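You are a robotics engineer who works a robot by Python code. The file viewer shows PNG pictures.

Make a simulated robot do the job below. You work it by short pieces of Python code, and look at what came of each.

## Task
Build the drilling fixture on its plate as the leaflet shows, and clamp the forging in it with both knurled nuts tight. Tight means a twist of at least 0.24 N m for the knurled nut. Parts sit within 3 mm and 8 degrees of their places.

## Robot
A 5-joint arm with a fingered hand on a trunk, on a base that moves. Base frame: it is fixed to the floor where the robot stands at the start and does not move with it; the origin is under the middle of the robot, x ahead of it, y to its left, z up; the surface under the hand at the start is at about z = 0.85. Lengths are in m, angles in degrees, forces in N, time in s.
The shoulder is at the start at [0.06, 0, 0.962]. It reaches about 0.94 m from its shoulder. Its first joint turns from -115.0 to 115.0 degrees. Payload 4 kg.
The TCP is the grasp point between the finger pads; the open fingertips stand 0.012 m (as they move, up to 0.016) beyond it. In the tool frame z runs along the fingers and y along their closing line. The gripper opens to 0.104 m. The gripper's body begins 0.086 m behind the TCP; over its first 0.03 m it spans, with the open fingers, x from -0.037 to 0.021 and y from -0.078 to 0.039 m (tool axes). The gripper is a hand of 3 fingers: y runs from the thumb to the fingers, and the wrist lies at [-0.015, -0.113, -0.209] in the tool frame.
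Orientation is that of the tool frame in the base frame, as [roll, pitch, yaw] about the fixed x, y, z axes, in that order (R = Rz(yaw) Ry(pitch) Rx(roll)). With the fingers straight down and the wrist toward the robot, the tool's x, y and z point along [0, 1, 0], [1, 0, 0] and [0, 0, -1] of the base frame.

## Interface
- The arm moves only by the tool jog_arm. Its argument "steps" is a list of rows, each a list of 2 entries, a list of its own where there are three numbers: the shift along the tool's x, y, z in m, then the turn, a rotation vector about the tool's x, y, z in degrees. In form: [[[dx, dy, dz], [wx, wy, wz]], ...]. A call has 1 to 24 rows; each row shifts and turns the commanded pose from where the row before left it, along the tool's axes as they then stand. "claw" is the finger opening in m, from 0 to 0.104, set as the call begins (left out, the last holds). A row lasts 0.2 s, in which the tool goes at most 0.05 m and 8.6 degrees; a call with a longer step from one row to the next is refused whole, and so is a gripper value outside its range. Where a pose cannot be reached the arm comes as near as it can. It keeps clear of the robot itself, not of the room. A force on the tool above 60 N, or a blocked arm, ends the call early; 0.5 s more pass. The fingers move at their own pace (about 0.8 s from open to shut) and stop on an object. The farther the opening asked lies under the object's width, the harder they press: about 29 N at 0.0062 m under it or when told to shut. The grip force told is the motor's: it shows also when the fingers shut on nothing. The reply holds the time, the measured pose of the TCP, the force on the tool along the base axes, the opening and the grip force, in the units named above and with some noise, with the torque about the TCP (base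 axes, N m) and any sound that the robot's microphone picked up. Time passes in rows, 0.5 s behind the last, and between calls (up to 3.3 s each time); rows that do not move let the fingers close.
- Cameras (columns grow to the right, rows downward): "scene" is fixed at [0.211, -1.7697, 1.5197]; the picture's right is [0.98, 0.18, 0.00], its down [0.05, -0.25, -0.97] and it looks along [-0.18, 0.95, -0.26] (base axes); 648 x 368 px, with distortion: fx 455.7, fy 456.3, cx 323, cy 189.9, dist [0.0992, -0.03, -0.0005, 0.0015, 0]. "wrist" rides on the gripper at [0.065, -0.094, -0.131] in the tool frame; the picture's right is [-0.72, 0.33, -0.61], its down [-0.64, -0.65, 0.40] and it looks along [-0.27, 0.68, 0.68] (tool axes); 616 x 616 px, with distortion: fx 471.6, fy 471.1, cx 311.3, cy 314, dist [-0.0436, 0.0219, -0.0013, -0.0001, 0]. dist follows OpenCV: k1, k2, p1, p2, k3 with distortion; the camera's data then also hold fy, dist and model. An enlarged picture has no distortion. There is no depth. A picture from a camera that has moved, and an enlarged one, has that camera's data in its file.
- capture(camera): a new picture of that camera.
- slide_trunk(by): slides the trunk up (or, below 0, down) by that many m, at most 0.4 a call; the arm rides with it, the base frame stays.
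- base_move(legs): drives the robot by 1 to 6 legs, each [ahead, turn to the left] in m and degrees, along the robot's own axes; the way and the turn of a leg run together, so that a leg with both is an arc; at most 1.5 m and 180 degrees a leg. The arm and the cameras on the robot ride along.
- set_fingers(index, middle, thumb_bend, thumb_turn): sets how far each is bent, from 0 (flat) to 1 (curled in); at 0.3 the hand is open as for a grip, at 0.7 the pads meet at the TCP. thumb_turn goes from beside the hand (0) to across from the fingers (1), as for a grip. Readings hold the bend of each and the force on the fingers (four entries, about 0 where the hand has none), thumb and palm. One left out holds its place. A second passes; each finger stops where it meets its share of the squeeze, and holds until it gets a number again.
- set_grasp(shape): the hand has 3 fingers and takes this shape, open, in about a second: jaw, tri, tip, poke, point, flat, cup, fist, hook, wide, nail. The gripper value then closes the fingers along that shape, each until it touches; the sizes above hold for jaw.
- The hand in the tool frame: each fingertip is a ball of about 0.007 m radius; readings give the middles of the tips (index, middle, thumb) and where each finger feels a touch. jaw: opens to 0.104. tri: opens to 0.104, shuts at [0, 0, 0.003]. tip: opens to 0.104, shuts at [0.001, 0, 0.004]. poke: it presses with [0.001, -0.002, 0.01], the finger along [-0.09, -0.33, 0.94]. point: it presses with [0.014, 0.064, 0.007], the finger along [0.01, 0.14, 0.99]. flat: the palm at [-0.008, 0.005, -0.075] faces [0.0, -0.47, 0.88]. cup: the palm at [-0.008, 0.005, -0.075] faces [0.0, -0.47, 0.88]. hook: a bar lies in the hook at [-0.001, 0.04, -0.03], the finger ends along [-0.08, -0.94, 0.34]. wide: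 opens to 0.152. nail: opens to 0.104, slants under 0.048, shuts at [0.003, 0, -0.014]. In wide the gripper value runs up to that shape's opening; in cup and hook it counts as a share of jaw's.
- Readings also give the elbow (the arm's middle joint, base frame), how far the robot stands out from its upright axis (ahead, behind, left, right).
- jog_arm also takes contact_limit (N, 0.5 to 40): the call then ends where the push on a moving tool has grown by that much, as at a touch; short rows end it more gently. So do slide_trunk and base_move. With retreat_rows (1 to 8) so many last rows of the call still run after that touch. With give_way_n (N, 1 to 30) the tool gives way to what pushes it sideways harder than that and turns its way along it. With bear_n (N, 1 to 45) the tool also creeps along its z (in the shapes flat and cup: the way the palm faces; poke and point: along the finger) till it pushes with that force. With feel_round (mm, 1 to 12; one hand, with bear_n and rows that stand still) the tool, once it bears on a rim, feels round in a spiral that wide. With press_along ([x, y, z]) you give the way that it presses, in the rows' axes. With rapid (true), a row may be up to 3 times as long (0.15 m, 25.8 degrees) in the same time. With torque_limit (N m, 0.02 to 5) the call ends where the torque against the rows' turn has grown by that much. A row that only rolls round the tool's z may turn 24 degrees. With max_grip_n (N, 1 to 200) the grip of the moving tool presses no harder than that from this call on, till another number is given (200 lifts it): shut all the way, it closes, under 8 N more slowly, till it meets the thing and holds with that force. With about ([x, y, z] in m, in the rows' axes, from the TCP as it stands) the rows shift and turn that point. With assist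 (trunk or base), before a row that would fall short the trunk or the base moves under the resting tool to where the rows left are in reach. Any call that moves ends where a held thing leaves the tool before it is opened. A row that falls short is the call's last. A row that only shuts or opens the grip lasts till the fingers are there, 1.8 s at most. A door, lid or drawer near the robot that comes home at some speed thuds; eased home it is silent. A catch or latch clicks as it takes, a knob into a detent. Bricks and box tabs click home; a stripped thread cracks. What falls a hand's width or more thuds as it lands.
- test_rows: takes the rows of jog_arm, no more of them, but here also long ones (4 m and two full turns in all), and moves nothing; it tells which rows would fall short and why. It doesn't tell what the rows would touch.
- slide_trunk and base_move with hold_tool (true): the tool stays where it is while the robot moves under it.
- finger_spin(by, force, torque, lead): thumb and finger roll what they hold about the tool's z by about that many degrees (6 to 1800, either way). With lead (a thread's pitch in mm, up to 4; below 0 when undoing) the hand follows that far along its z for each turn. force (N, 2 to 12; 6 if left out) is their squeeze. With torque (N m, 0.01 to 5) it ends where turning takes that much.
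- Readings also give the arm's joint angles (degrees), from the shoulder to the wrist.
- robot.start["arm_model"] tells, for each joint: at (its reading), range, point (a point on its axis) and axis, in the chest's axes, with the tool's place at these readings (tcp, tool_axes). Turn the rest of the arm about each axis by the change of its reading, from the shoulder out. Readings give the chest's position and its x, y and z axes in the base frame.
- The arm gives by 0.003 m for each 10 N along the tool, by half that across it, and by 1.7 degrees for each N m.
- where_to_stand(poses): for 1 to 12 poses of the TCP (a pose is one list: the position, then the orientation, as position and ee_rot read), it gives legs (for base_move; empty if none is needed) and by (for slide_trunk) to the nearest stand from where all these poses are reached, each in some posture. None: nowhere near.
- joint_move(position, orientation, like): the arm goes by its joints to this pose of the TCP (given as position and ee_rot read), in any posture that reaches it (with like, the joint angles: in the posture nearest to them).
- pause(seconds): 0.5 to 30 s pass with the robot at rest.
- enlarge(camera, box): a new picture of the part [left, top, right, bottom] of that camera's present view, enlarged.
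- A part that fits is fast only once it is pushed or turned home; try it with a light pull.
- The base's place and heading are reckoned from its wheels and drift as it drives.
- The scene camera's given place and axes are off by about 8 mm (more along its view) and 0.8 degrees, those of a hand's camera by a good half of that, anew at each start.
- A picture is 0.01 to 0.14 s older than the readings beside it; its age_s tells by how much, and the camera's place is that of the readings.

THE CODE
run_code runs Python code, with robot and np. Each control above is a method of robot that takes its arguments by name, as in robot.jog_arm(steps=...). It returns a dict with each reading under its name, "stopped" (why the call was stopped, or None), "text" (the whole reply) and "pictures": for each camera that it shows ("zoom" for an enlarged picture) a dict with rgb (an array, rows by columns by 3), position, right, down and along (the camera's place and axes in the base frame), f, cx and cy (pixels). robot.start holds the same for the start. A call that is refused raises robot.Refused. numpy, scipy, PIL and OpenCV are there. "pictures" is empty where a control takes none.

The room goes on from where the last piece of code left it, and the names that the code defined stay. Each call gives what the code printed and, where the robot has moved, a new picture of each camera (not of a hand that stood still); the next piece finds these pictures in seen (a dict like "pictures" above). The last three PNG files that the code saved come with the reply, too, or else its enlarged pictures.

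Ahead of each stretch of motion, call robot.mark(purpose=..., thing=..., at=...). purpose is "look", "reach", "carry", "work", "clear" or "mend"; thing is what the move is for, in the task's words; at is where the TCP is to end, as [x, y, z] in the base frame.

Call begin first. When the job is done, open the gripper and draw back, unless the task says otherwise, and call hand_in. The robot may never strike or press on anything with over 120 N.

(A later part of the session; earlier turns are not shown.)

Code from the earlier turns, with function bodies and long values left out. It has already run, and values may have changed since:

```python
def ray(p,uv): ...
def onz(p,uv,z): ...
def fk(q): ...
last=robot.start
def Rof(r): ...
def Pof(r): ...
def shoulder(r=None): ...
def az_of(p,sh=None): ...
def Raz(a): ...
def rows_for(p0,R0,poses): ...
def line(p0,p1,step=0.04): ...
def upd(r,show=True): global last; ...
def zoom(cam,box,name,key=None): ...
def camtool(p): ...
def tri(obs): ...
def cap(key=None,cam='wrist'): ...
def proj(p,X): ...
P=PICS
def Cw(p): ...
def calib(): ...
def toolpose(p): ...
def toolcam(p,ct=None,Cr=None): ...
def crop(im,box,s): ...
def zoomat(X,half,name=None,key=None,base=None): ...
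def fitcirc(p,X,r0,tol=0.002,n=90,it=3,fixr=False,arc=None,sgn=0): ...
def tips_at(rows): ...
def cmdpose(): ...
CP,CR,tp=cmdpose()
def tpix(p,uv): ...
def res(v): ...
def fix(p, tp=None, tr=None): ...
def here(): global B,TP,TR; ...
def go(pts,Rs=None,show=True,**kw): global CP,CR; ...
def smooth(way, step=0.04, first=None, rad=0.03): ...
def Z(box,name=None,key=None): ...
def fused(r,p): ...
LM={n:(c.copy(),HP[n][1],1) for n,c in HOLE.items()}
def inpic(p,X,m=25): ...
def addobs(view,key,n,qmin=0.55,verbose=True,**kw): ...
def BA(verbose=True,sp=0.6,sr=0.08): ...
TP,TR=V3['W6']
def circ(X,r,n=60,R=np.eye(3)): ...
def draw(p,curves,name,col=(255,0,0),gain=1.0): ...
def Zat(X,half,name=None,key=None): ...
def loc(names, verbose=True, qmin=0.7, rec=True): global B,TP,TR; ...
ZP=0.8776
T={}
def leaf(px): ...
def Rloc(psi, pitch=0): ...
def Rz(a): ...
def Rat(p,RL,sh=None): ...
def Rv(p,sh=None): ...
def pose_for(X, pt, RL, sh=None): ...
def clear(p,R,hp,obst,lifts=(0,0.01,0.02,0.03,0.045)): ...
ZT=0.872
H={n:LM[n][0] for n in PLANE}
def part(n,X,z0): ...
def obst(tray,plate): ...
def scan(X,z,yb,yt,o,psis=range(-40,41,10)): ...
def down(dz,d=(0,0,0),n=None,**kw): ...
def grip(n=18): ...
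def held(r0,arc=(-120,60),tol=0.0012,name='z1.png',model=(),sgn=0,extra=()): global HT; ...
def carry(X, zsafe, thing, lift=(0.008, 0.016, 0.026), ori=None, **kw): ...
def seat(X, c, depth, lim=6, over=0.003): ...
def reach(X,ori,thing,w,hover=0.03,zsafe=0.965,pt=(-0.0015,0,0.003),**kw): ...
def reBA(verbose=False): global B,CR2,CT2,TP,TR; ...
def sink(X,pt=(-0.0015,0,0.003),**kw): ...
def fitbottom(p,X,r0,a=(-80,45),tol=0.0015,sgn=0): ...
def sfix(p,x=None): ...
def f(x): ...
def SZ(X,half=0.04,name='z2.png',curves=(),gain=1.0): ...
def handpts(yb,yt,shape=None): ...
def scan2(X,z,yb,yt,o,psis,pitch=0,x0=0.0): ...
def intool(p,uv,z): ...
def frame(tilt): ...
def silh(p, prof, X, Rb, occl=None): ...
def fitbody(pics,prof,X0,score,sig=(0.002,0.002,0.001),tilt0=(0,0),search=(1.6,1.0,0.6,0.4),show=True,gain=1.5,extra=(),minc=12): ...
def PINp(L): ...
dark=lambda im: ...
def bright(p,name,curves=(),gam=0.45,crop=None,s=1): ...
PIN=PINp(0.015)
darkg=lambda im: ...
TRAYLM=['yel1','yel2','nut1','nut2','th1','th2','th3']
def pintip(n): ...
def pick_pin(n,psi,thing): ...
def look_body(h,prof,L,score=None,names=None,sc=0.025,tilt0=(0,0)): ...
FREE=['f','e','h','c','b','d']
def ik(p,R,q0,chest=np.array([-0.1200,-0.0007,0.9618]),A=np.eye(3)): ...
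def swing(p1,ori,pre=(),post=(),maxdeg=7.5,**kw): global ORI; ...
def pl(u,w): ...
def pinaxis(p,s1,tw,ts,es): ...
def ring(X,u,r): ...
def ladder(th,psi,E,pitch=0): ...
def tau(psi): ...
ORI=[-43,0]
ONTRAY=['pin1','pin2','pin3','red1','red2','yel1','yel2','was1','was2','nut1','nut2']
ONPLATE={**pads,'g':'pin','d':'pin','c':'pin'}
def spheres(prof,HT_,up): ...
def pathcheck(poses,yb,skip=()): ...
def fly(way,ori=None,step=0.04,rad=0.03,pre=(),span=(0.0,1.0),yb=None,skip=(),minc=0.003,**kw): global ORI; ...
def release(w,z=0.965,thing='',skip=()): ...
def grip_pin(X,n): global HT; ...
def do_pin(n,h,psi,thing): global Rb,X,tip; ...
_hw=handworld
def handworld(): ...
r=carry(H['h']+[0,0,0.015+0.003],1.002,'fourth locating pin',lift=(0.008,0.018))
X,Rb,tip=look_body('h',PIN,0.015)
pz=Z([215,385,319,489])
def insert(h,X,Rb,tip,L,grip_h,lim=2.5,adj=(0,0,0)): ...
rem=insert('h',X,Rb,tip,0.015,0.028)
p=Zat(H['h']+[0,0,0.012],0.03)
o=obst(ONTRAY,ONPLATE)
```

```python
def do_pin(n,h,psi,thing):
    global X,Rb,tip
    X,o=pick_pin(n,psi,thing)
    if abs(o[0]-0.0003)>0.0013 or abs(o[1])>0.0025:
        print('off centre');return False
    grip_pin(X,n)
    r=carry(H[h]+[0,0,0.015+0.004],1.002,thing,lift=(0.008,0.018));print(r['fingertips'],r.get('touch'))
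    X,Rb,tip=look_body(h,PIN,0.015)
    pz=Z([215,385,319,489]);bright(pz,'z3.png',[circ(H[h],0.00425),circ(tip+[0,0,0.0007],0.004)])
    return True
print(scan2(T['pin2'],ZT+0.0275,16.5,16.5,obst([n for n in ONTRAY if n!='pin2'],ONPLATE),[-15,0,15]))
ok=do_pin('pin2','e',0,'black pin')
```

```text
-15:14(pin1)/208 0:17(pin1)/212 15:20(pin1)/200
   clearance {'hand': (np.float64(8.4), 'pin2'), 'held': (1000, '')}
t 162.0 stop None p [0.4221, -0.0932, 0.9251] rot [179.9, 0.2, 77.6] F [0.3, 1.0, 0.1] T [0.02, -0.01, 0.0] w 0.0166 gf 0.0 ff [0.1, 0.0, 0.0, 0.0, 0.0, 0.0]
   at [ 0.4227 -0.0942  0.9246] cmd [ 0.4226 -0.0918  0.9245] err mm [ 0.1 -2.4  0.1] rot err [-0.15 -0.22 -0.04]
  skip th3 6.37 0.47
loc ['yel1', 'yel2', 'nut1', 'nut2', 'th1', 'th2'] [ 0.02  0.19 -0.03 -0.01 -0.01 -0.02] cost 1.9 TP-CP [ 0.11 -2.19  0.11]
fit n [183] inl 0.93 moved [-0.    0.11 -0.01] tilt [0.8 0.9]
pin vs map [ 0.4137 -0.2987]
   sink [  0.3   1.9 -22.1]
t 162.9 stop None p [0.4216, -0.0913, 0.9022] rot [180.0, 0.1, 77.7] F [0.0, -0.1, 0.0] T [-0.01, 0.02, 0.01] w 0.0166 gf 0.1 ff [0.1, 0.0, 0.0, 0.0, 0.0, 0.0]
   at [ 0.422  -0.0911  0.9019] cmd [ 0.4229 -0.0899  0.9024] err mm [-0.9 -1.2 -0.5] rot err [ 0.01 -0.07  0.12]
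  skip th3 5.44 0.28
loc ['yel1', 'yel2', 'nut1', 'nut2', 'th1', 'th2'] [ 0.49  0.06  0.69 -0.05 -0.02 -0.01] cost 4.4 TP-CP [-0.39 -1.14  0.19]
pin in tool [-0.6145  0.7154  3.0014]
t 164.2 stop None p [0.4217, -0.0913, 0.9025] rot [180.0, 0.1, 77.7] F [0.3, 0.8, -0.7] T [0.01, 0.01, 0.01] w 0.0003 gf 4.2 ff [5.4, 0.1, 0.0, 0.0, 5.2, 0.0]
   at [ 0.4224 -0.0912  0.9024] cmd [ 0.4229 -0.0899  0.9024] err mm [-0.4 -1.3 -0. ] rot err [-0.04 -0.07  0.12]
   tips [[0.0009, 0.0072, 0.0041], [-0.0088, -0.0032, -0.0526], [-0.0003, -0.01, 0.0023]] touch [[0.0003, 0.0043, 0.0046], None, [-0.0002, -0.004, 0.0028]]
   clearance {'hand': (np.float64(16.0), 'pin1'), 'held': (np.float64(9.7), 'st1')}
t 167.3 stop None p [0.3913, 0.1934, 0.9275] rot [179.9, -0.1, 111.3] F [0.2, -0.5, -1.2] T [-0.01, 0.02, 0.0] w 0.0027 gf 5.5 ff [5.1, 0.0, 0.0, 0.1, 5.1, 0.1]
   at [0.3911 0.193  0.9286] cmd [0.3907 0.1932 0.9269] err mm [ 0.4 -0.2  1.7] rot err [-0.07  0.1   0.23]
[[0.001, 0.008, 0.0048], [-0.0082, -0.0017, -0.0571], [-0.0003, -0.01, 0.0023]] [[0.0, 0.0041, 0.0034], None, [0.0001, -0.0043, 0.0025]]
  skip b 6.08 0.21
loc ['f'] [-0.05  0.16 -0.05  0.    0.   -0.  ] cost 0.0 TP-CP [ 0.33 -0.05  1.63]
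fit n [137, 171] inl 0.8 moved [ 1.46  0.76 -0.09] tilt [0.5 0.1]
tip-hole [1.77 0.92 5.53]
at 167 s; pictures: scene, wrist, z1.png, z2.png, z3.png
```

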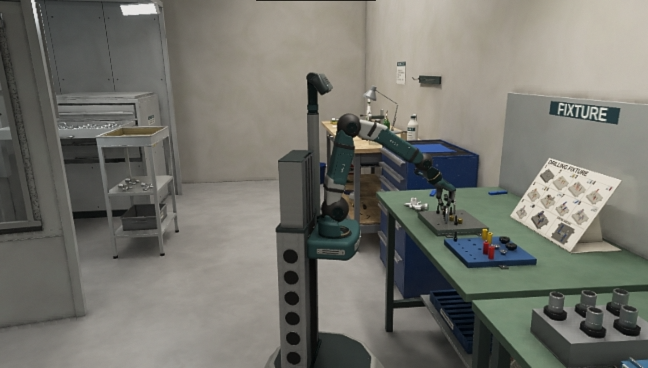

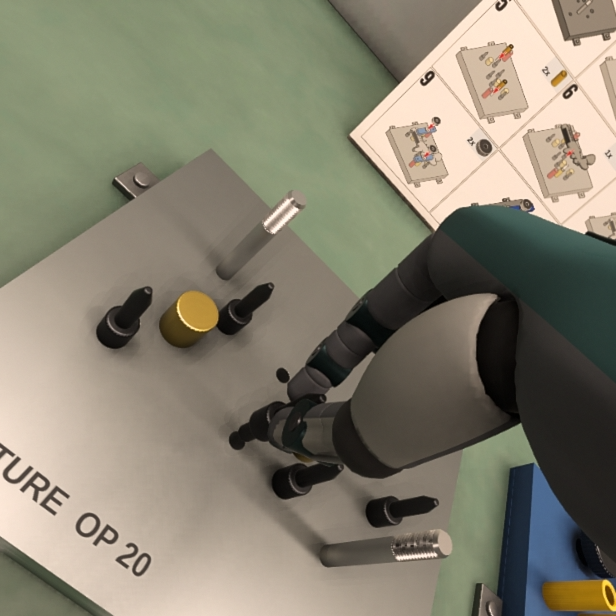

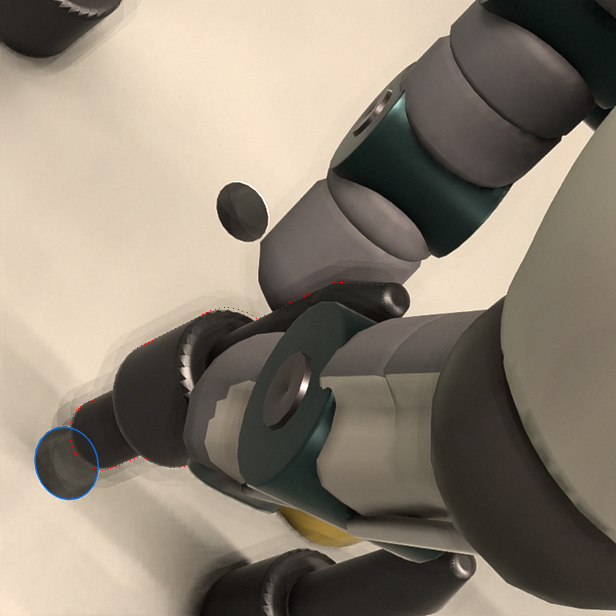

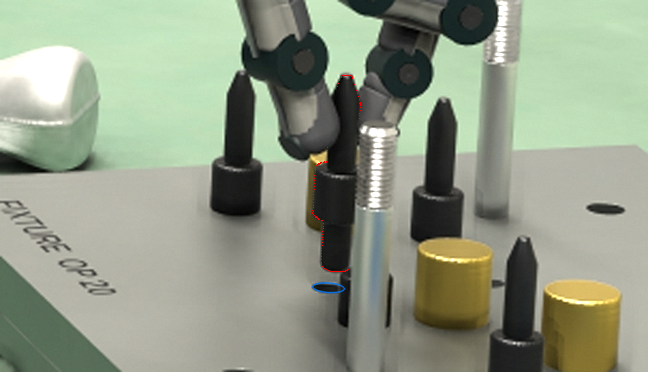

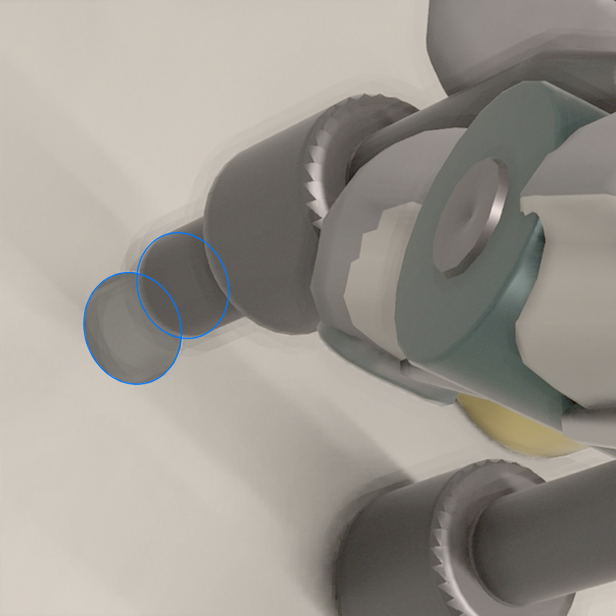

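```python
rem=insert('e',X,Rb,tip,0.015,0.028)
print(rem)
p=Z([190,300,400,510],None);bright(p,'z1.png',[circ(H['e'],0.007)])
```

```text
d1 [-1.41 -0.73  0.  ] d2 [-1.5  -0.42  0.  ]
t 169.0 stop stopped in row 5: the force on the tool changed by as much as was asked; the commanded pose now lies on the row's line, as far along as the tool got p [0.3887, 0.1929, 0.908] rot [179.9, -0.1, 111.3] F [-0.3, 0.3, 0.2] T [0.01, 0.03, 0.01] w 0.0027 gf 4.8 ff [5.3, 0.0, 0.0, 0.0, 5.3, 0.0]
   at [0.3887 0.1923 0.9078] cmd [0.389 0.192 0.907] err mm [-0.3  0.3  0.8] rot err [0.01 0.11 0.28]
   sunk 20.7 of 20.5 [[0.001, 0.008, 0.0048], [-0.0082, -0.0017, -0.0571], [-0.0003, -0.01, 0.0023]] [[-0.0005, 0.0034, 0.0042], None, [-0.0002, -0.0041, 0.0023]]
-0.00014646720888701614
at 169 s; pictures: scene, wrist, z1.png
```

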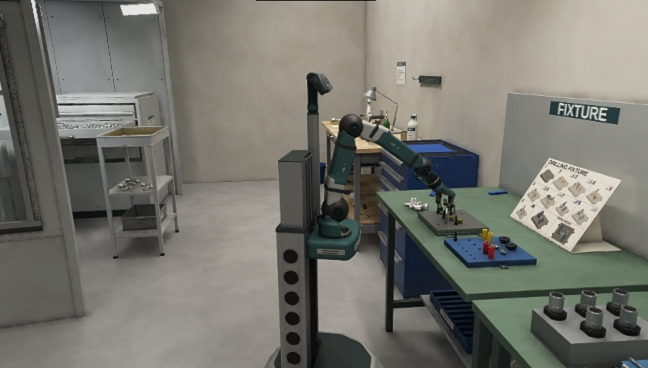

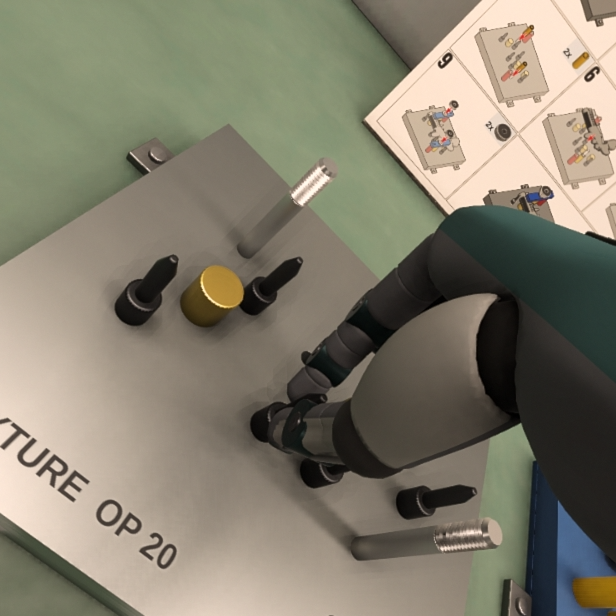

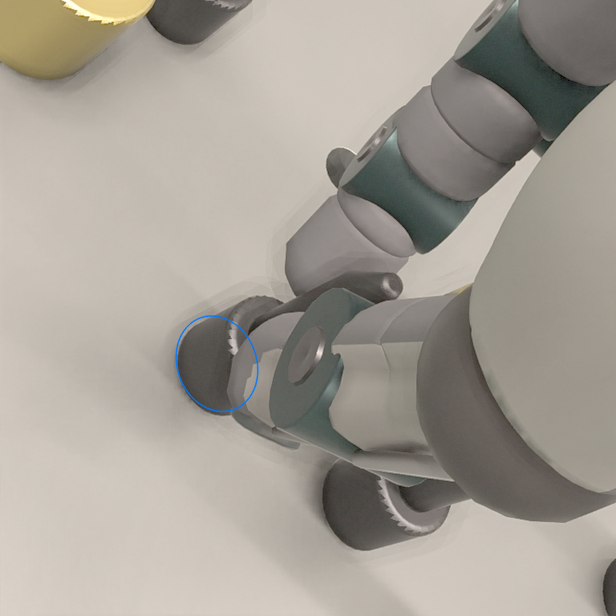

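```python
ONPLATE['e']='pin'; FREE.remove('e')
release(0.014,thing='black pin',skip=('pine',))
p=Zat(H['e']+[0,0,0.012],0.03);bright(p,'z4.png',[circ(H['e'],0.007),circ(H['e']+[0,0,0.014],0.007)])
Xe,Re=fitbody([p],PIN[3:],H['e'].copy(),darkg,show=False);print('pin e',(Xe-H['e'])*1000)
ok=do_pin('pin1','f',0,'black pin')
```

```text
clearance {'hand': (np.float64(15.1), 'pinh'), 'held': (1000, '')}
t 170.3 stop None p [0.3894, 0.1918, 0.965] rot [180.0, -0.1, 111.3] F [-0.5, 0.0, -0.3] T [-0.03, 0.01, 0.01] w 0.0119 gf 0.1 ff [0.0, 0.0, 0.0, 0.0, 0.0, 0.0]
   at [0.3894 0.1915 0.9657] cmd [0.389 0.192 0.965] err mm [ 0.4 -0.5  0.7] rot err [-0.05  0.07  0.19]
pin e [ 0.2853 -0.0614 -0.6389]
   clearance {'hand': (np.float64(8.4), 'pin1'), 'held': (1000, '')}
t 172.4 stop None p [0.4127, -0.0566, 0.9255] rot [-179.9, -0.1, 81.3] F [0.0, -0.1, 0.4] T [0.01, -0.03, 0.04] w 0.019 gf 0.1 ff [0.0, 0.1, 0.1, 0.1, 0.1, 0.0]
   at [ 0.4128 -0.0571  0.9254] cmd [ 0.4129 -0.0591  0.9245] err mm [-0.1  2.   0.9] rot err [ 0.12  0.08 -0.13]
  skip th2 6.45 0.53
  skip th3 6.38 0.42
loc ['yel1', 'yel2', 'nut1', 'nut2', 'th1'] [ 0.43 -0.19 -0.46 -0.02  0.03  0.05] cost 1.9 TP-CP [0.36 1.81 0.46]
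fit n [146] inl 0.93 moved [-0.03  0.11 -0.01] tilt [0.7 0.8]
pin vs map [ 0.3644 -0.2287]
   sink [  0.   -2.  -22.5]
t 173.2 stop None p [0.4117, -0.0612, 0.9027] rot [-179.8, 0.1, 81.1] F [0.1, 0.2, -0.3] T [0.05, 0.03, 0.02] w 0.019 gf 0.1 ff [0.0, 0.0, 0.1, 0.0, 0.0, 0.0]
   at [ 0.4123 -0.0612  0.9026] cmd [ 0.4129 -0.0612  0.902 ] err mm [-0.6 -0.   0.5] rot err [ 0.22 -0.11 -0.15]
  skip th2 6.71 0.43
  skip th3 6.96 0.17
loc ['yel1', 'yel2', 'nut1', 'nut2', 'th1'] [ 0.41  0.23  0.16 -0.06  0.01  0.01] cost 1.6 TP-CP [-0.18  0.23  0.68]
pin in tool [1.9578 0.2897 2.9956]
off centre
at 173 s; pictures: scene, wrist, z4.png, z1.png
```

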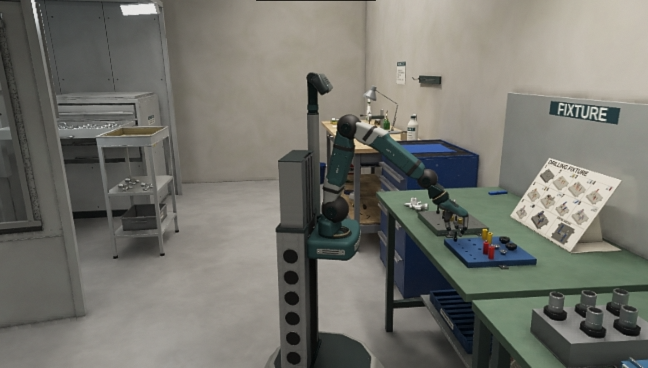

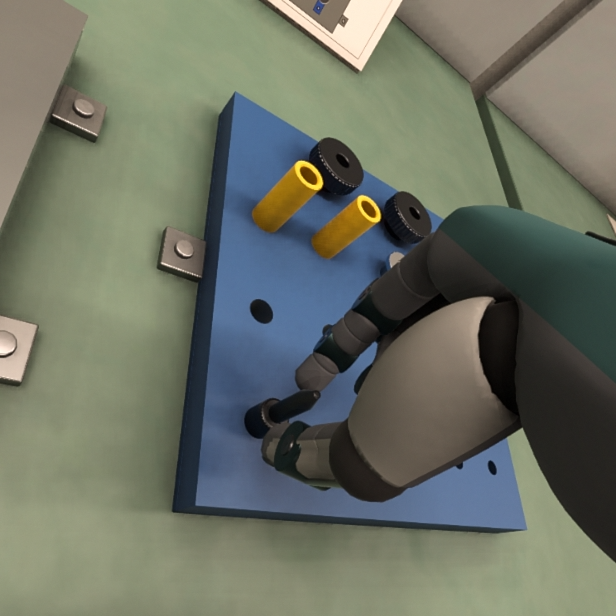

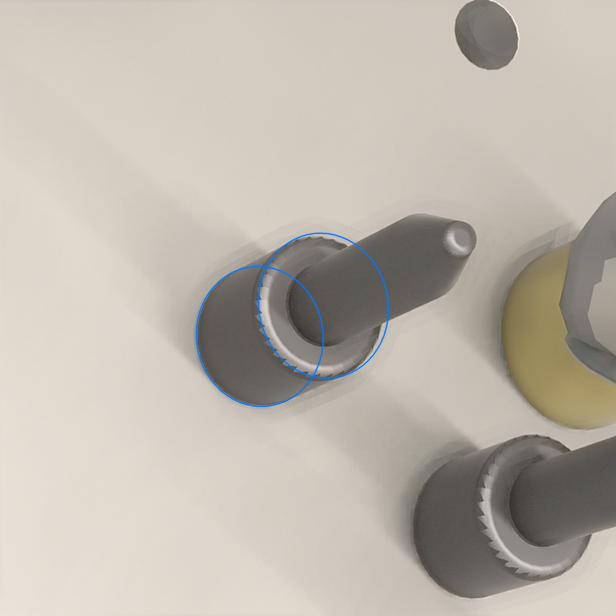

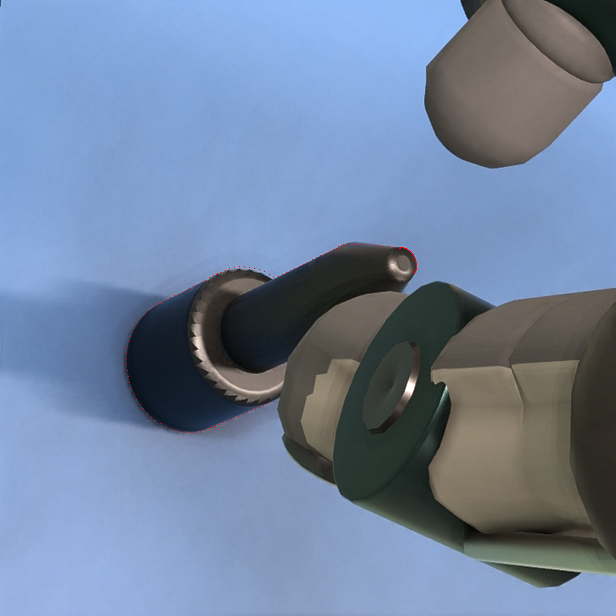

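```python
def recentre(X,o,x0=0.0003,names=None):
    d=TR@np.array([o[0]-x0,0,0]);d[2]=0;d*=0.75
    down(0,d);loc(names or TRAYLM,qmin=0.6,rec=False)
    o=TR.T@(np.r_[X[:2],TP[2]-0.003]-TP);print('in tool',o*1000);return o
o=TR.T@(np.r_[X[:2],TP[2]-0.003]-TP)
o=recentre(X,o)
if abs(o[0]-0.0003)<0.0012:
    grip_pin(X,'pin1')
    r=carry(H['f']+[0,0,0.015+0.004],1.002,'black pin',lift=(0.008,0.018));print(r['fingertips'],r.get('touch'))
    X,Rb,tip=look_body('f',PIN,0.015,names=['a','b','st1','st2'])
    pz=Z([215,385,319,489]);bright(pz,'z3.png',[circ(H['f'],0.00425),circ(tip+[0,0,0.0007],0.004)])
```

```text
t 173.6 stop None p [0.4136, -0.0593, 0.9026] rot [-179.9, 0.1, 81.1] F [0.2, 0.3, 0.1] T [0.02, 0.01, 0.02] w 0.019 gf 0.1 ff [0.0, 0.0, 0.0, 0.1, 0.0, 0.0]
   at [ 0.4138 -0.0601  0.9027] cmd [ 0.4131 -0.06    0.902 ] err mm [ 0.7 -0.2  0.7] rot err [ 0.11 -0.12 -0.06]
  skip th2 6.16 0.39
  skip th3 7.95 0.28
loc ['yel1', 'yel2', 'nut1', 'nut2', 'th1'] [-0.24 -0.27 -0.1   0.02  0.04  0.03] cost 0.7 TP-CP [ 0.44 -0.44  0.59]
in tool [ 1.2706 -0.4238  2.9991]
t 174.9 stop None p [0.4143, -0.0599, 0.9032] rot [-179.9, 0.1, 81.1] F [0.8, 0.2, 1.2] T [0.0, -0.01, 0.0] w 0.0 gf 4.8 ff [7.7, 0.1, 0.0, 0.1, 6.7, 0.0]
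   at [ 0.4139 -0.0603  0.9031] cmd [ 0.4131 -0.06    0.902 ] err mm [ 0.9 -0.3  1.1] rot err [ 0.1  -0.12 -0.06]
   tips [[0.0017, 0.0038, 0.0039], [-0.009, -0.004, -0.051], [0.0003, -0.0132, 0.004]] touch [[0.0025, -0.0002, 0.0054], None, [0.0017, -0.008, 0.0029]]
   clearance {'hand': (np.float64(28.0), 'padL1'), 'held': (np.float64(18.8), 'padL1')}
t 178.0 stop None p [0.4381, 0.2024, 0.9283] rot [-179.9, 0.0, 110.7] F [0.2, 0.1, 0.4] T [0.0, -0.04, 0.0] w 0.0 gf 5.1 ff [5.7, 0.1, 0.0, 0.1, 5.8, 0.0]
   at [0.4378 0.2021 0.9276] cmd [0.4382 0.2035 0.9276] err mm [-0.4 -1.4  0. ] rot err [ 0.18 -0.07 -0.01]
[[0.0014, 0.0069, 0.0047], [-0.0095, -0.0027, -0.0568], [0.0, -0.012, 0.0027]] [[0.002, 0.0005, 0.0051], None, [0.0017, -0.0061, 0.0028]]
  skip b 6.28 0.26
loc ['st2'] [-0.05  0.   -0.05  0.   -0.   -0.  ] cost 0.0 TP-CP [-0.41 -1.38 -0.04]
fit n [70, 189] inl 0.77 moved [ 1.44  0.96 -0.16] tilt [ 3.  -0.5]
tip-hole [1.1  0.29 3.84]
at 178 s; pictures: scene, wrist, z1.png, z2.png, z3.png
```

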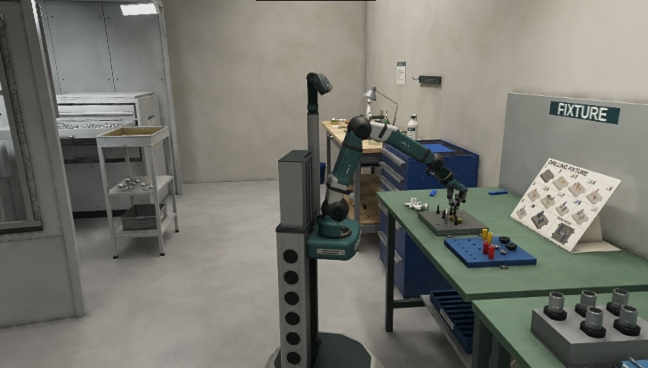

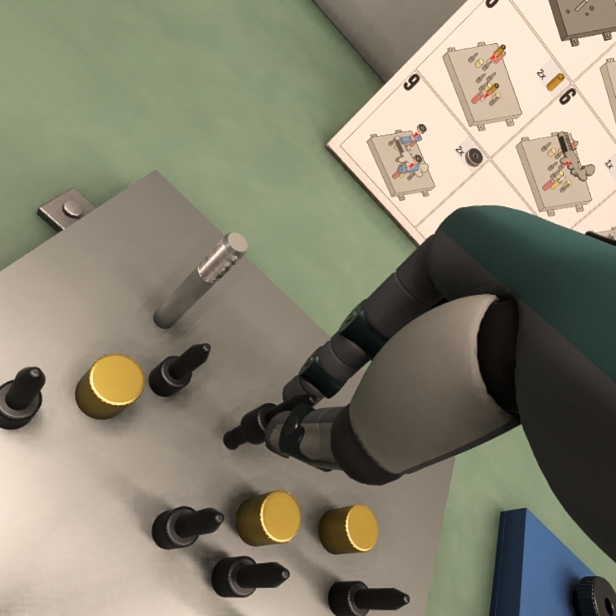

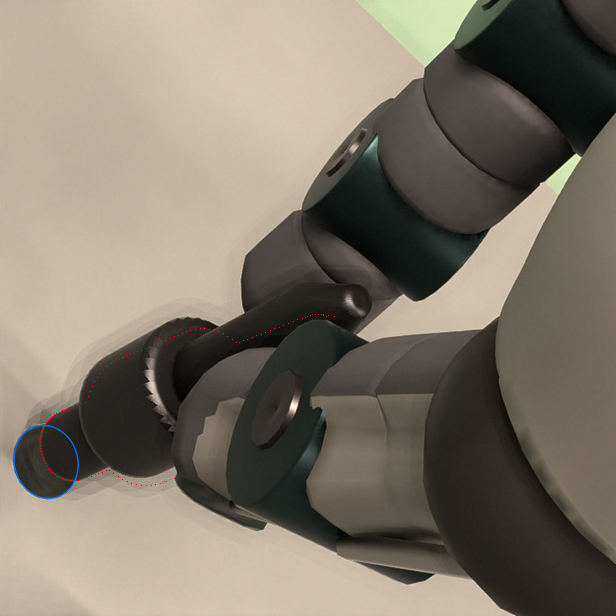

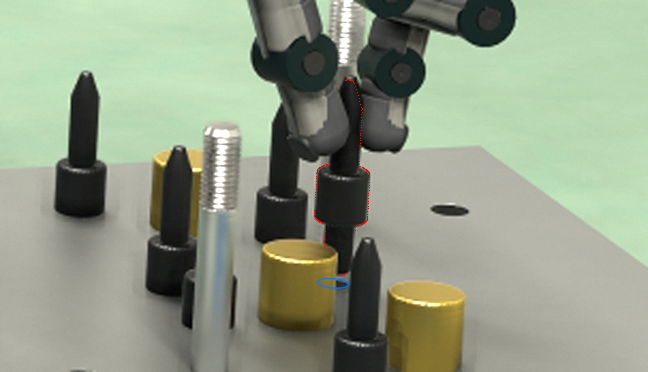

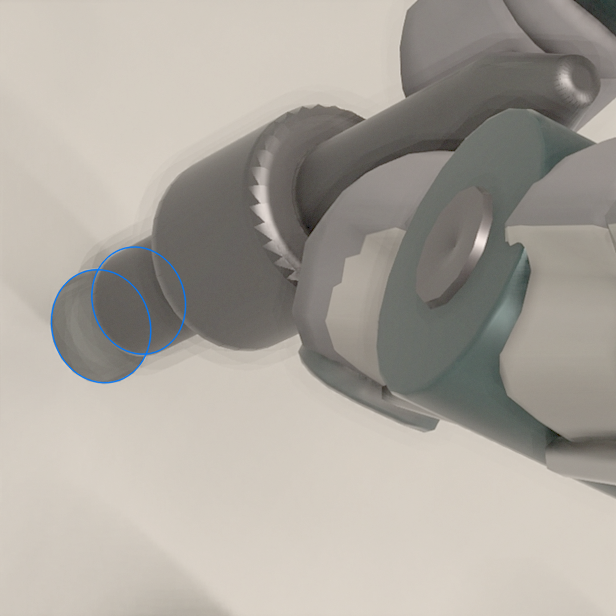

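```python
p=P['held'];s_=P['helds']
X0=X+TR@np.array([0.001,0,0])
X,Rb=fitbody([p,s_],PIN,X0,darkg,extra=[circ(H['f'],LM['f'][1])],tilt0=(0.05,0.05),gain=1.5,search=(2.0,1.6,1.0,0.6,0.4))
tip=X+Rb@[0,0,-0.015];print('tip-hole',np.round((tip-H['f'])*1000,2))
pz=Z([205,385,309,489]);bright(pz,'z3.png',[circ(H['f'],0.00425),circ(tip+[0,0,0.0007],0.004)])
```

```text
fit n [133, 183] inl 0.74 moved [ 0.26 -0.03 -0.38] tilt [-0.9  1.4]
tip-hole [0.5  0.18 3.44]
at 178 s; pictures: z1.png, z2.png, z3.png
```

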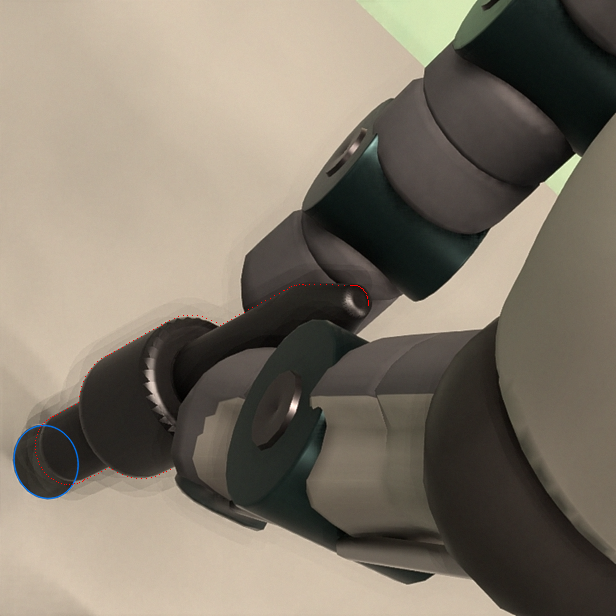

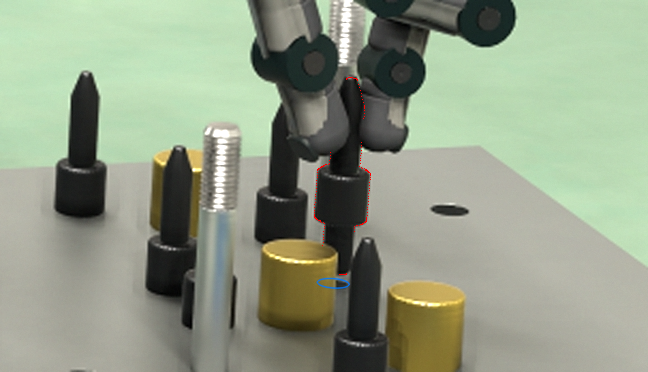

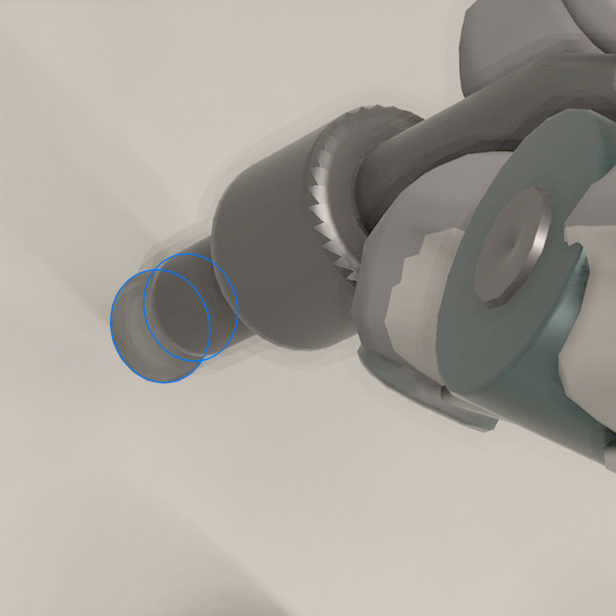

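```python
rem=insert('f',X,Rb,tip,0.015,0.028,adj=np.array([-0.0005,-0.0001,0]))
print(rem)
p=Z([190,300,400,510],None);bright(p,'z1.png',[circ(H['f'],0.007)])
```

```text
d1 [-0.62 -0.17  0.  ] d2 [-1.06 -0.64  0.  ]
t 179.8 stop stopped in row 5: the force on the tool changed by as much as was asked; the commanded pose now lies on the row's line, as far along as the tool got p [0.4379, 0.2025, 0.9085] rot [-179.9, 0.0, 110.6] F [0.0, -0.5, 0.9] T [0.01, 0.0, 0.0] w 0.0 gf 4.8 ff [8.2, 0.1, 0.1, 0.0, 8.2, 0.1]
   at [0.4379 0.2022 0.9089] cmd [0.437  0.2029 0.909 ] err mm [ 0.9 -0.8 -0.1] rot err [ 0.1  -0.04  0.02]
   sunk 18.7 of 18.4 [[0.0014, 0.005, 0.0041], [-0.0095, -0.0027, -0.0568], [0.0008, -0.012, 0.0032]] [[0.0025, 0.001, 0.0044], None, [0.0022, -0.0063, 0.0038]]
-0.00028952989336807067
at 180 s; pictures: scene, wrist, z1.png
```

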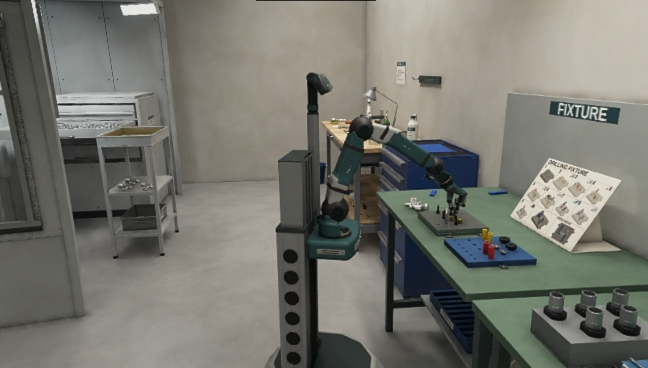

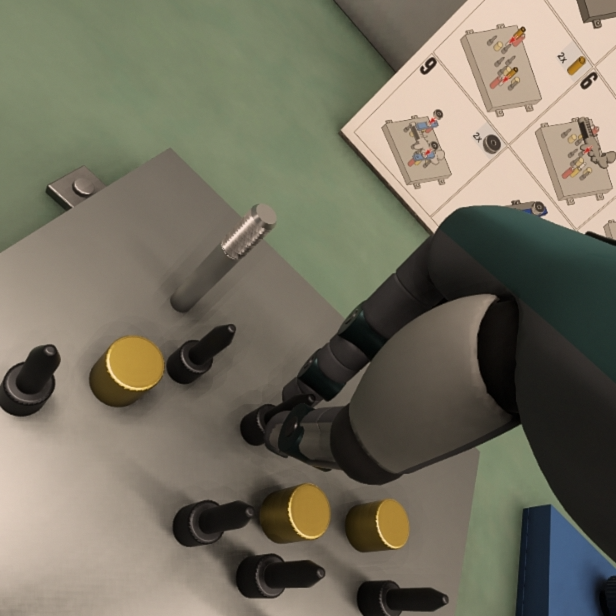

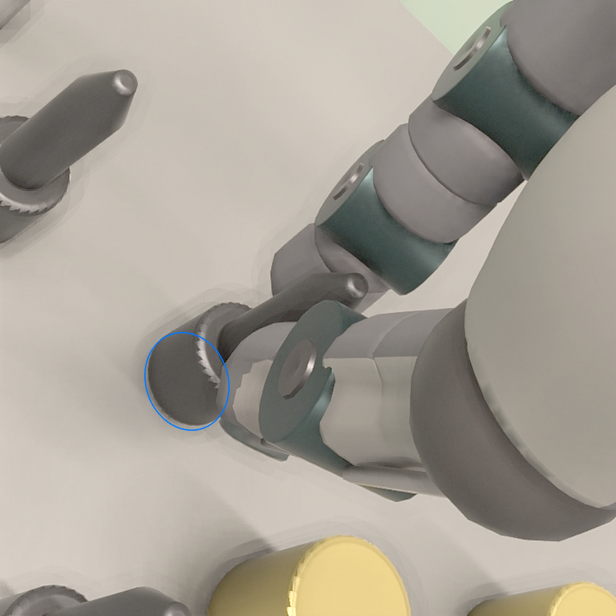

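```python
ONPLATE['f']='pin'; FREE.remove('f')
release(0.018,thing='black pin',skip=('pinf',))
p=Zat(H['f']+[0,0,0.012],0.03);bright(p,'z4.png',[circ(H['f'],0.007),circ(H['f']+[0,0,0.014],0.007)])
s_=SZ(np.r_[H['e'][:2]+[0.02,0],0.9],0.07,'z2.png',[circ(H[h]+[0,0,0.014],0.007) for h in 'cdefgh'])
o=obst(ONTRAY,ONPLATE)
for zg in (0.034,0.038):
  for pitch in (0,10,20):
    print(zg,pitch,'a',scan2(H['a'],ZP+zg,20,20,o,[-40,-30,-20,0,20,30],pitch))
    print(zg,pitch,'b',scan2(H['b'],ZP+zg,20,20,o,[-40,-30,-20,0,20,30],pitch))
    print(zg,pitch,'red1',scan2(T['red1'],ZT+zg,24,24,obst([n for n in ONTRAY if n!='red1'],ONPLATE),[-40,-30,-20,0,20,30],pitch))
    print(zg,pitch,'red2',scan2(T['red2'],ZT+zg,24,24,obst([n for n in ONTRAY if n[:3]!='red'],ONPLATE),[-40,-30,-20,0,20,30],pitch))
```

```text
clearance {'hand': (np.float64(11.7), 'padL1'), 'held': (1000, '')}
t 181.7 stop None p [0.4356, 0.203, 0.9669] rot [-180.0, -0.1, 110.7] F [0.6, 0.3, -0.1] T [-0.02, 0.01, 0.04] w 0.0173 gf 0.0 ff [0.1, 0.1, 0.1, 0.0, 0.0, 0.0]
   at [0.4363 0.2022 0.9667] cmd [0.437  0.2029 0.965 ] err mm [-0.7 -0.7  1.7] rot err [0.02 0.03 0.05]
0.034 0 a -40:11(st1)/59 -30:8(st1)/55 -20:3(st1)/50 0:-13(st1)/41 20:-5(st1)/35 30:6(st1)/35
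0.034 0 b -40:-14(st2)/40 -30:-13(st2)/43 -20:-11(st2)/43 0:-8(st2)/42 20:-8(st2)/45 30:-8(st2)/45
0.034 0 red1 -40:-10(red2t)/270 -30:-5(red2)/273 -20:-1(red2t)/275 0:14(red2t)/280 20:23(was2)/275 30:24(was2)/263
0.034 0 red2 -40:48(was2)/308 -30:53(was2)/311 -20:51(was2)/313 0:43(was2)/318 20:34(was2)/312 30:29(was2)/301
0.034 10 a -40:12(st1)/59 -30:8(st1)/52 -20:2(st1)/45 0:-12(st1)/37 20:-7(st1)/29 30:3(st1)/31
0.034 10 b -40:-10(st2)/47 -30:-7(st2)/46 -20:-5(st2)/44 0:-3(st2)/43 20:-3(st2)/47 30:-3(st2)/50
0.034 10 red1 -40:-13(red2)/271 -30:-8(red2t)/273 -20:-5(red2t)/276 0:12(red2t)/283 20:20(was2)/283 30:22(was2)/270
0.034 10 red2 -40:50(was2)/310 -30:53(was2)/312 -20:49(was2)/315 0:41(was2)/321 20:30(was2)/321 30:24(was2)/310
0.034 20 a -40:13(st1)/55 -30:8(st1)/47 -20:1(st1)/38 0:-12(st1)/30 20:-9(st1)/22 30:-2(pinh)/24
0.034 20 b -40:-1(st2)/50 -30:1(st2)/48 -20:1(st2)/46 0:2(st2)/45 20:3(st2)/48 30:3(st2)/51
0.034 20 red1 -40:-11(red2)/272 -30:-11(red2t)/274 -20:-4(red2t)/277 0:10(red2)/285 20:14(was2)/289 30:16(was2)/278
0.034 20 red2 -40:53(was2)/311 -30:52(was2)/313 -20:48(was2)/316 0:40(was2)/323 20:26(was2)/328 30:20(was2)/320
0.038 0 a -40:11(st1)/60 -30:8(st1)/57 -20:3(st1)/52 0:-13(st1)/43 20:-5(st1)/37 30:6(st1)/38
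0.038 0 b -40:-14(st2)/43 -30:-12(st2)/45 -20:-10(st2)/44 0:-7(st2)/43 20:-7(st2)/47 30:-6(st2)/47
0.038 0 red1 -40:-9(red2t)/270 -30:-3(red2)/273 -20:3(red2t)/276 0:16(red2t)/281 20:26(red2)/277 30:26(was2)/264
0.038 0 red2 -40:50(was2)/308 -30:54(was2)/311 -20:52(was2)/314 0:44(was2)/318 20:37(was2)/313 30:33(was2)/302
0.038 10 a -40:12(st1)/60 -30:8(st1)/53 -20:2(st1)/47 0:-12(st1)/39 20:-7(st1)/32 30:3(st1)/33
0.038 10 b -40:-8(st2)/49 -30:-6(st2)/47 -20:-5(st2)/45 0:-3(st2)/44 20:-2(st2)/48 30:-2(st2)/51
0.038 10 red1 -40:-10(red2)/271 -30:-4(red2t)/273 -20:-1(red2t)/276 0:14(red2t)/283 20:24(was2)/284 30:24(was2)/271
0.038 10 red2 -40:52(was2)/310 -30:54(was2)/312 -20:50(was2)/315 0:43(was2)/321 20:33(was2)/322 30:27(was2)/311
0.038 20 a -40:13(st1)/56 -30:8(st1)/49 -20:1(st1)/41 0:-12(st1)/33 20:-9(st1)/26 30:-1(st1)/27
0.038 20 b -40:0(st2)/52 -30:1(st2)/49 -20:1(st2)/47 0:2(st2)/46 20:3(st2)/50 30:4(st2)/53
0.038 20 red1 -40:-11(red2)/272 -30:-8(red2t)/274 -20:-3(red2t)/277 0:13(red2)/285 20:18(was2)/290 30:19(was2)/279
0.038 20 red2 -40:55(was2)/311 -30:53(was2)/313 -20:49(was2)/316 0:41(was2)/323 20:28(was2)/328 30:23(was2)/322
at 182 s; pictures: scene, wrist, z4.png, z2.png
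```

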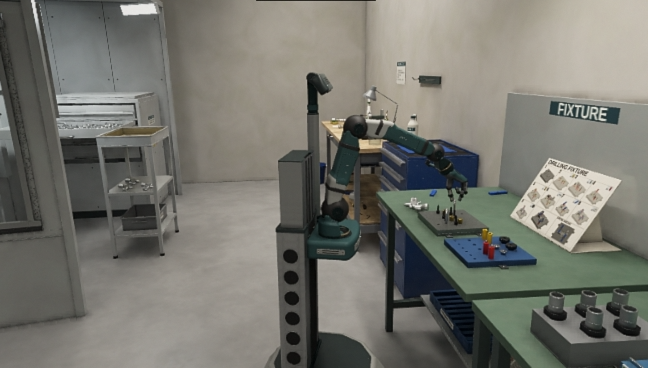

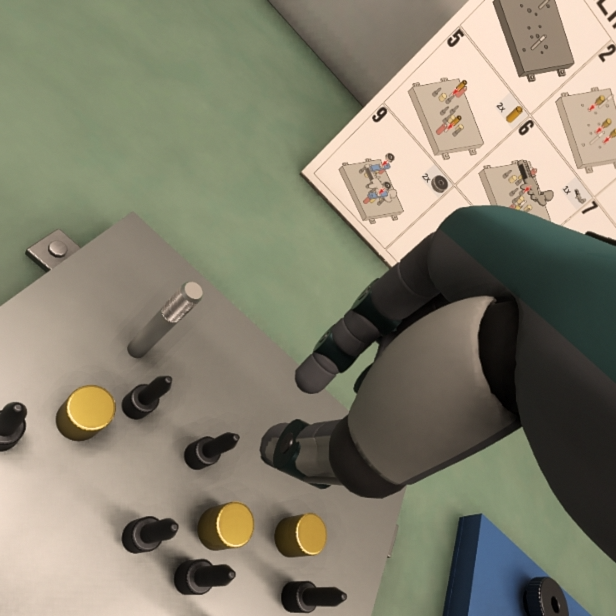

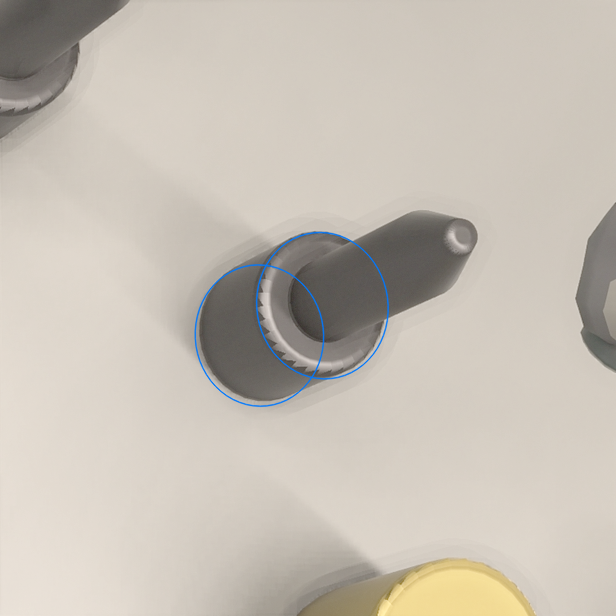

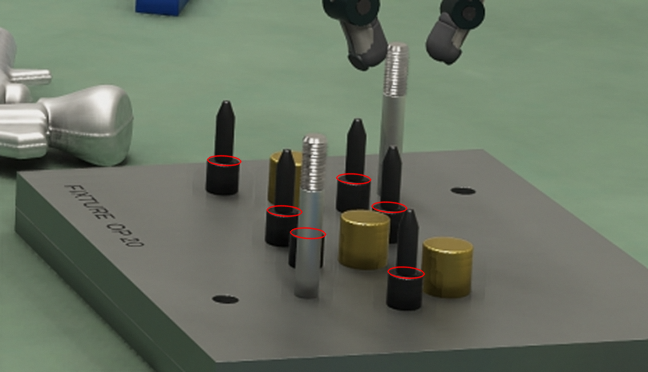

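```python
o=obst(ONTRAY,ONPLATE)
for up in (0.018,0.015,0.010,0.005,0.0):
  for pitch in (0,5):
    print(up,pitch,'b',scan2(H['b'],ZP+0.040+up,16,16,o,[-20,-10,0,10,20,30,35],pitch))
print({k:v for k,v in last.items() if k not in('pictures','text')})
print(last['text'])
am=robot.start['arm_model'];print(am)
p=SZ(T['red1']-[0,0.02,0.02],0.04,'z2.png')
print(T)
```

```text
0.018 0 b -20:0(st2)/57 -10:1(st2)/56 0:1(st2)/56 10:2(st2)/57 20:2(st2)/58 30:2(st2)/61 35:2(st2)/62
0.018 5 b -20:2(st2)/57 -10:2(st2)/56 0:3(st2)/57 10:4(st2)/57 20:4(st2)/59 30:5(st2)/62 35:4(st2)/63
0.015 0 b -20:-1(st2)/55 -10:-1(st2)/54 0:0(st2)/54 10:1(st2)/55 20:1(st2)/57 30:1(st2)/59 35:0(st2)/60
0.015 5 b -20:1(st2)/56 -10:1(st2)/55 0:2(st2)/55 10:3(st2)/56 20:3(st2)/58 30:3(st2)/60 35:3(st2)/61
0.01 0 b -20:-3(st2)/52 -10:-2(st2)/52 0:-2(st2)/52 10:-1(st2)/53 20:-1(st2)/55 30:-2(st2)/57 35:-3(st2)/56
0.01 5 b -20:-1(st2)/53 -10:-0(st2)/52 0:0(st2)/52 10:1(st2)/53 20:1(st2)/55 30:1(st2)/58 35:0(st2)/59
0.005 0 b -20:-5(st2)/50 -10:-4(st2)/49 0:-3(st2)/49 10:-3(st2)/51 20:-3(st2)/52 30:-4(st2)/54 35:-5(st2)/53
0.005 5 b -20:-2(st2)/51 -10:-2(st2)/50 0:-1(st2)/50 10:-1(st2)/51 20:-0(st2)/53 30:-2(st2)/55 35:-3(st2)/56
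0.0 0 b -20:-6(st2)/48 -10:-5(st2)/48 0:-4(st2)/48 10:-4(st2)/49 20:-5(st2)/51 30:-7(st2)/51 35:-7(st2)/50
0.0 5 b -20:-4(st2)/49 -10:-2(st2)/48 0:-2(st2)/48 10:-2(st2)/49 20:-2(st2)/51 30:-4(st2)/53 35:-5(st2)/53
{'stopped': None, 'clock': 181.7, 'position': [0.4356, 0.203, 0.9669], 'ee_rot': [-180.0, -0.1, 110.7], 'ft_force': [0.6, 0.3, -0.1], 'torque': [-0.02, 0.01, 0.04], 'grip_width': 0.0173, 'finger_force': 0.0, 'shape': 'tip', 'bend': [0.62, 0.93, 0.63, 1.0], 'finger forces': [0.1, 0.1, 0.1, 0.0, 0.0, 0.0], 'fingertips': [[-0.0005, 0.0164, 0.0045], [-0.0089, -0.0034, -0.047], [0.0001, -0.0164, 0.0031]], 'joint angles': [-20.6, 8.2, 0.0, 106.9, 0.0, 27.9, 0.0], 'elbow': [0.021, 0.0292, 1.2912], "joints allow a turn about the tool's z of": [0.0, 0.0], 'trunk travel left (down, up)': [-0.475, 0.515], 'robot x, y, heading': [-0.1241, 0.0012, -0.2], 'stands out': [0.603, 0.286, 0.326, 0.326], 'chest position': [-0.1201, -0.0007, 0.9618], 'chest axes': [[1.0, -0.0003, 0.0], [0.0003, 1.0, -0.0001], [0.0, 0.0001, 1.0]]}
clock: 181.7
position: [0.4356, 0.203, 0.9669]
ee_rot: [-180.0, -0.1, 110.7]
ft_force: [0.6, 0.3, -0.1]
torque: [-0.02, 0.01, 0.04]
grip_width: 0.0173
finger_force: 0.0
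shape: tip
bend: [0.62, 0.93, 0.63, 1.0]
finger forces: [0.1, 0.1, 0.1, 0.0, 0.0, 0.0]
fingertips: [[-0.0005, 0.0164, 0.0045], [-0.0089, -0.0034, -0.047], [0.0001, -0.0164, 0.0031]]
joint angles: [-20.6, 8.2, 0.0, 106.9, 0.0, 27.9, 0.0]
elbow: [0.021, 0.0292, 1.2912]
joints allow a turn about the tool's z of: [0.0, 0.0]
trunk travel left (down, up): [-0.475, 0.515]
robot x, y, heading: [-0.1241, 0.0012, -0.2]
stands out: [0.603, 0.286, 0.326, 0.326]
chest position: [-0.1201, -0.0007, 0.9618]
chest axes: [[1.0, -0.0003, 0.0], [0.0003, 1.0, -0.0001], [0.0, 0.0001, 1.0]]
{'at': [34.64, 28.98, 0.0, 38.32, 0.0, 75.7, -0.22], 'range': [[-112.0, 112.0], [-18.0, 155.0], [0.0, 0.0], [2.0, 147.0], [0.0, 0.0], [-115.0, 115.0], [-172.0, 172.0]], 'point': [[0.06, 0.0, -0.0999], [0.06, 0.0, 0.0001], [0.1005, -0.028, 0.0891], [0.2221, -0.112, 0.2789], [0.2964, -0.1634, 0.3571], [0.4794, -0.2898, 0.4502], [0.5141, -0.3138, 0.3943]], 'axis': [[0.0, 0.0, -1.0], [0.5685, 0.8227, 0.0], [0.0, 0.0, 0.0], [0.5685, 0.8227, 0.0], [0.0, 0.0, 0.0], [0.5685, 0.8227, 0.0], [0.4952, -0.3421, -0.7986]], 'slides': [False, False, False, False, False, False, False], 'tcp': [0.5812, -0.342, 0.2409], 'tool_axes': [[0.566, 0.8244, -0.0023], [0.8244, -0.566, 0.0001], [-0.0012, -0.0019, -1.0]]}
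{'pad1': array([ 0.465 , -0.0431,  0.8922]), 'red2': array([ 0.513 , -0.2078,  0.9235]), 'pin6': array([ 0.4612, -0.222 ,  0.9125]), 'pin5': array([ 0.4516, -0.1891,  0.9127]), 'pin4': array([ 0.442 , -0.1568,  0.9125]), 'pin3': array([ 0.4324, -0.1242,  0.9124]), 'pad2': array([ 0.4776, -0.085 ,  0.8922]), 'yel2': array([ 0.5331, -0.0652,  0.911 ]), 'was1': array([ 0.5489, -0.1182,  0.8835]), 'pin2': array([ 0.4227, -0.0915,  0.9124]), 'pin1': array([ 0.4129, -0.0588,  0.9124]), 'pad3': array([ 0.4902, -0.127 ,  0.8922]), 'red1': array([ 0.5016, -0.1692,  0.9235]), 'yel1': array([ 0.5216, -0.0268,  0.911 ]), 'nut1': array([ 0.5882, -0.0516,  0.891 ]), 'was2': array([ 0.5631, -0.1661,  0.8835]), 'nut2': array([ 0.5986, -0.1161,  0.8909])}
at 182 s; pictures: z2.png
```

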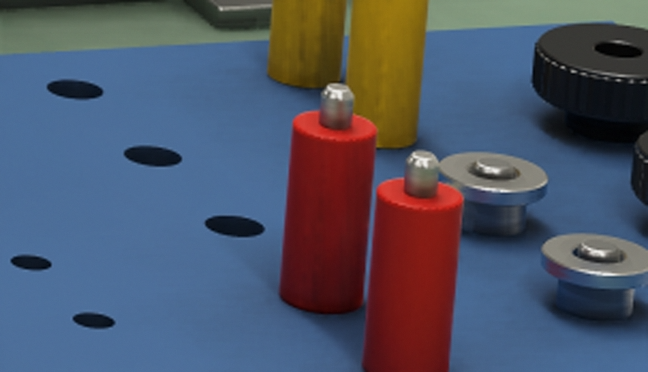

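```python
RED=[(-0.015,0.0043),(-0.0143,0.005),(0,0.005),(0,0.0085),(0.0005,0.009),(0.0425,0.009),(0.043,0.0085),(0.043,0.003),(0.0495,0.003),(0.051,0.002)]
redn=lambda im:(im[...,0]-im[...,1])*1.5
reach(np.r_[T['red1'][:2],ZT+0.039],[12,4],'red heel post',0.032,hover=0.026,pt=(0,0,0.0045))
loc(TRAYLM,qmin=0.6)
p=Zat(T['red1']-[0,0,0.02],0.04,None,'r1');s_=SZ(T['red1']-[0,0,0.025],0.04,'z2.png');P['r1s']=s_
X,Rb=fitbody([p,s_],RED[3:7],np.r_[T['red1'][:2],ZT],redn,sig=(0.001,0.001,0.0001),gain=1.3)
print(X)
```

```text
clearance {'hand': (np.float64(16.5), 'red1t'), 'held': (1000, '')}
t 184.4 stop None p [0.5039, -0.1681, 0.9428] rot [-175.8, 8.3, 85.4] F [0.0, -0.7, 0.5] T [-0.02, -0.02, 0.0] w 0.0299 gf 0.0 ff [0.0, 0.1, 0.0, 0.1, 0.1, 0.0]
   at [ 0.5035 -0.1686  0.9433] cmd [ 0.502  -0.1686  0.9414] err mm [ 1.5 -0.   1.9] rot err [0.14 0.04 0.03]
loc ['yel2', 'nut1', 'nut2', 'th3'] [-0.51  0.14  0.32  0.05  0.18  0.04] cost 12.8 TP-CP [0.98 0.12 2.17]
fit n [192, 210] inl 0.81 moved [ 1.86 -1.1  -1.04] tilt [-0. -0.]
[ 0.5035 -0.1703  0.871 ]
at 184 s; pictures: scene, wrist, z1.png, z2.png
```

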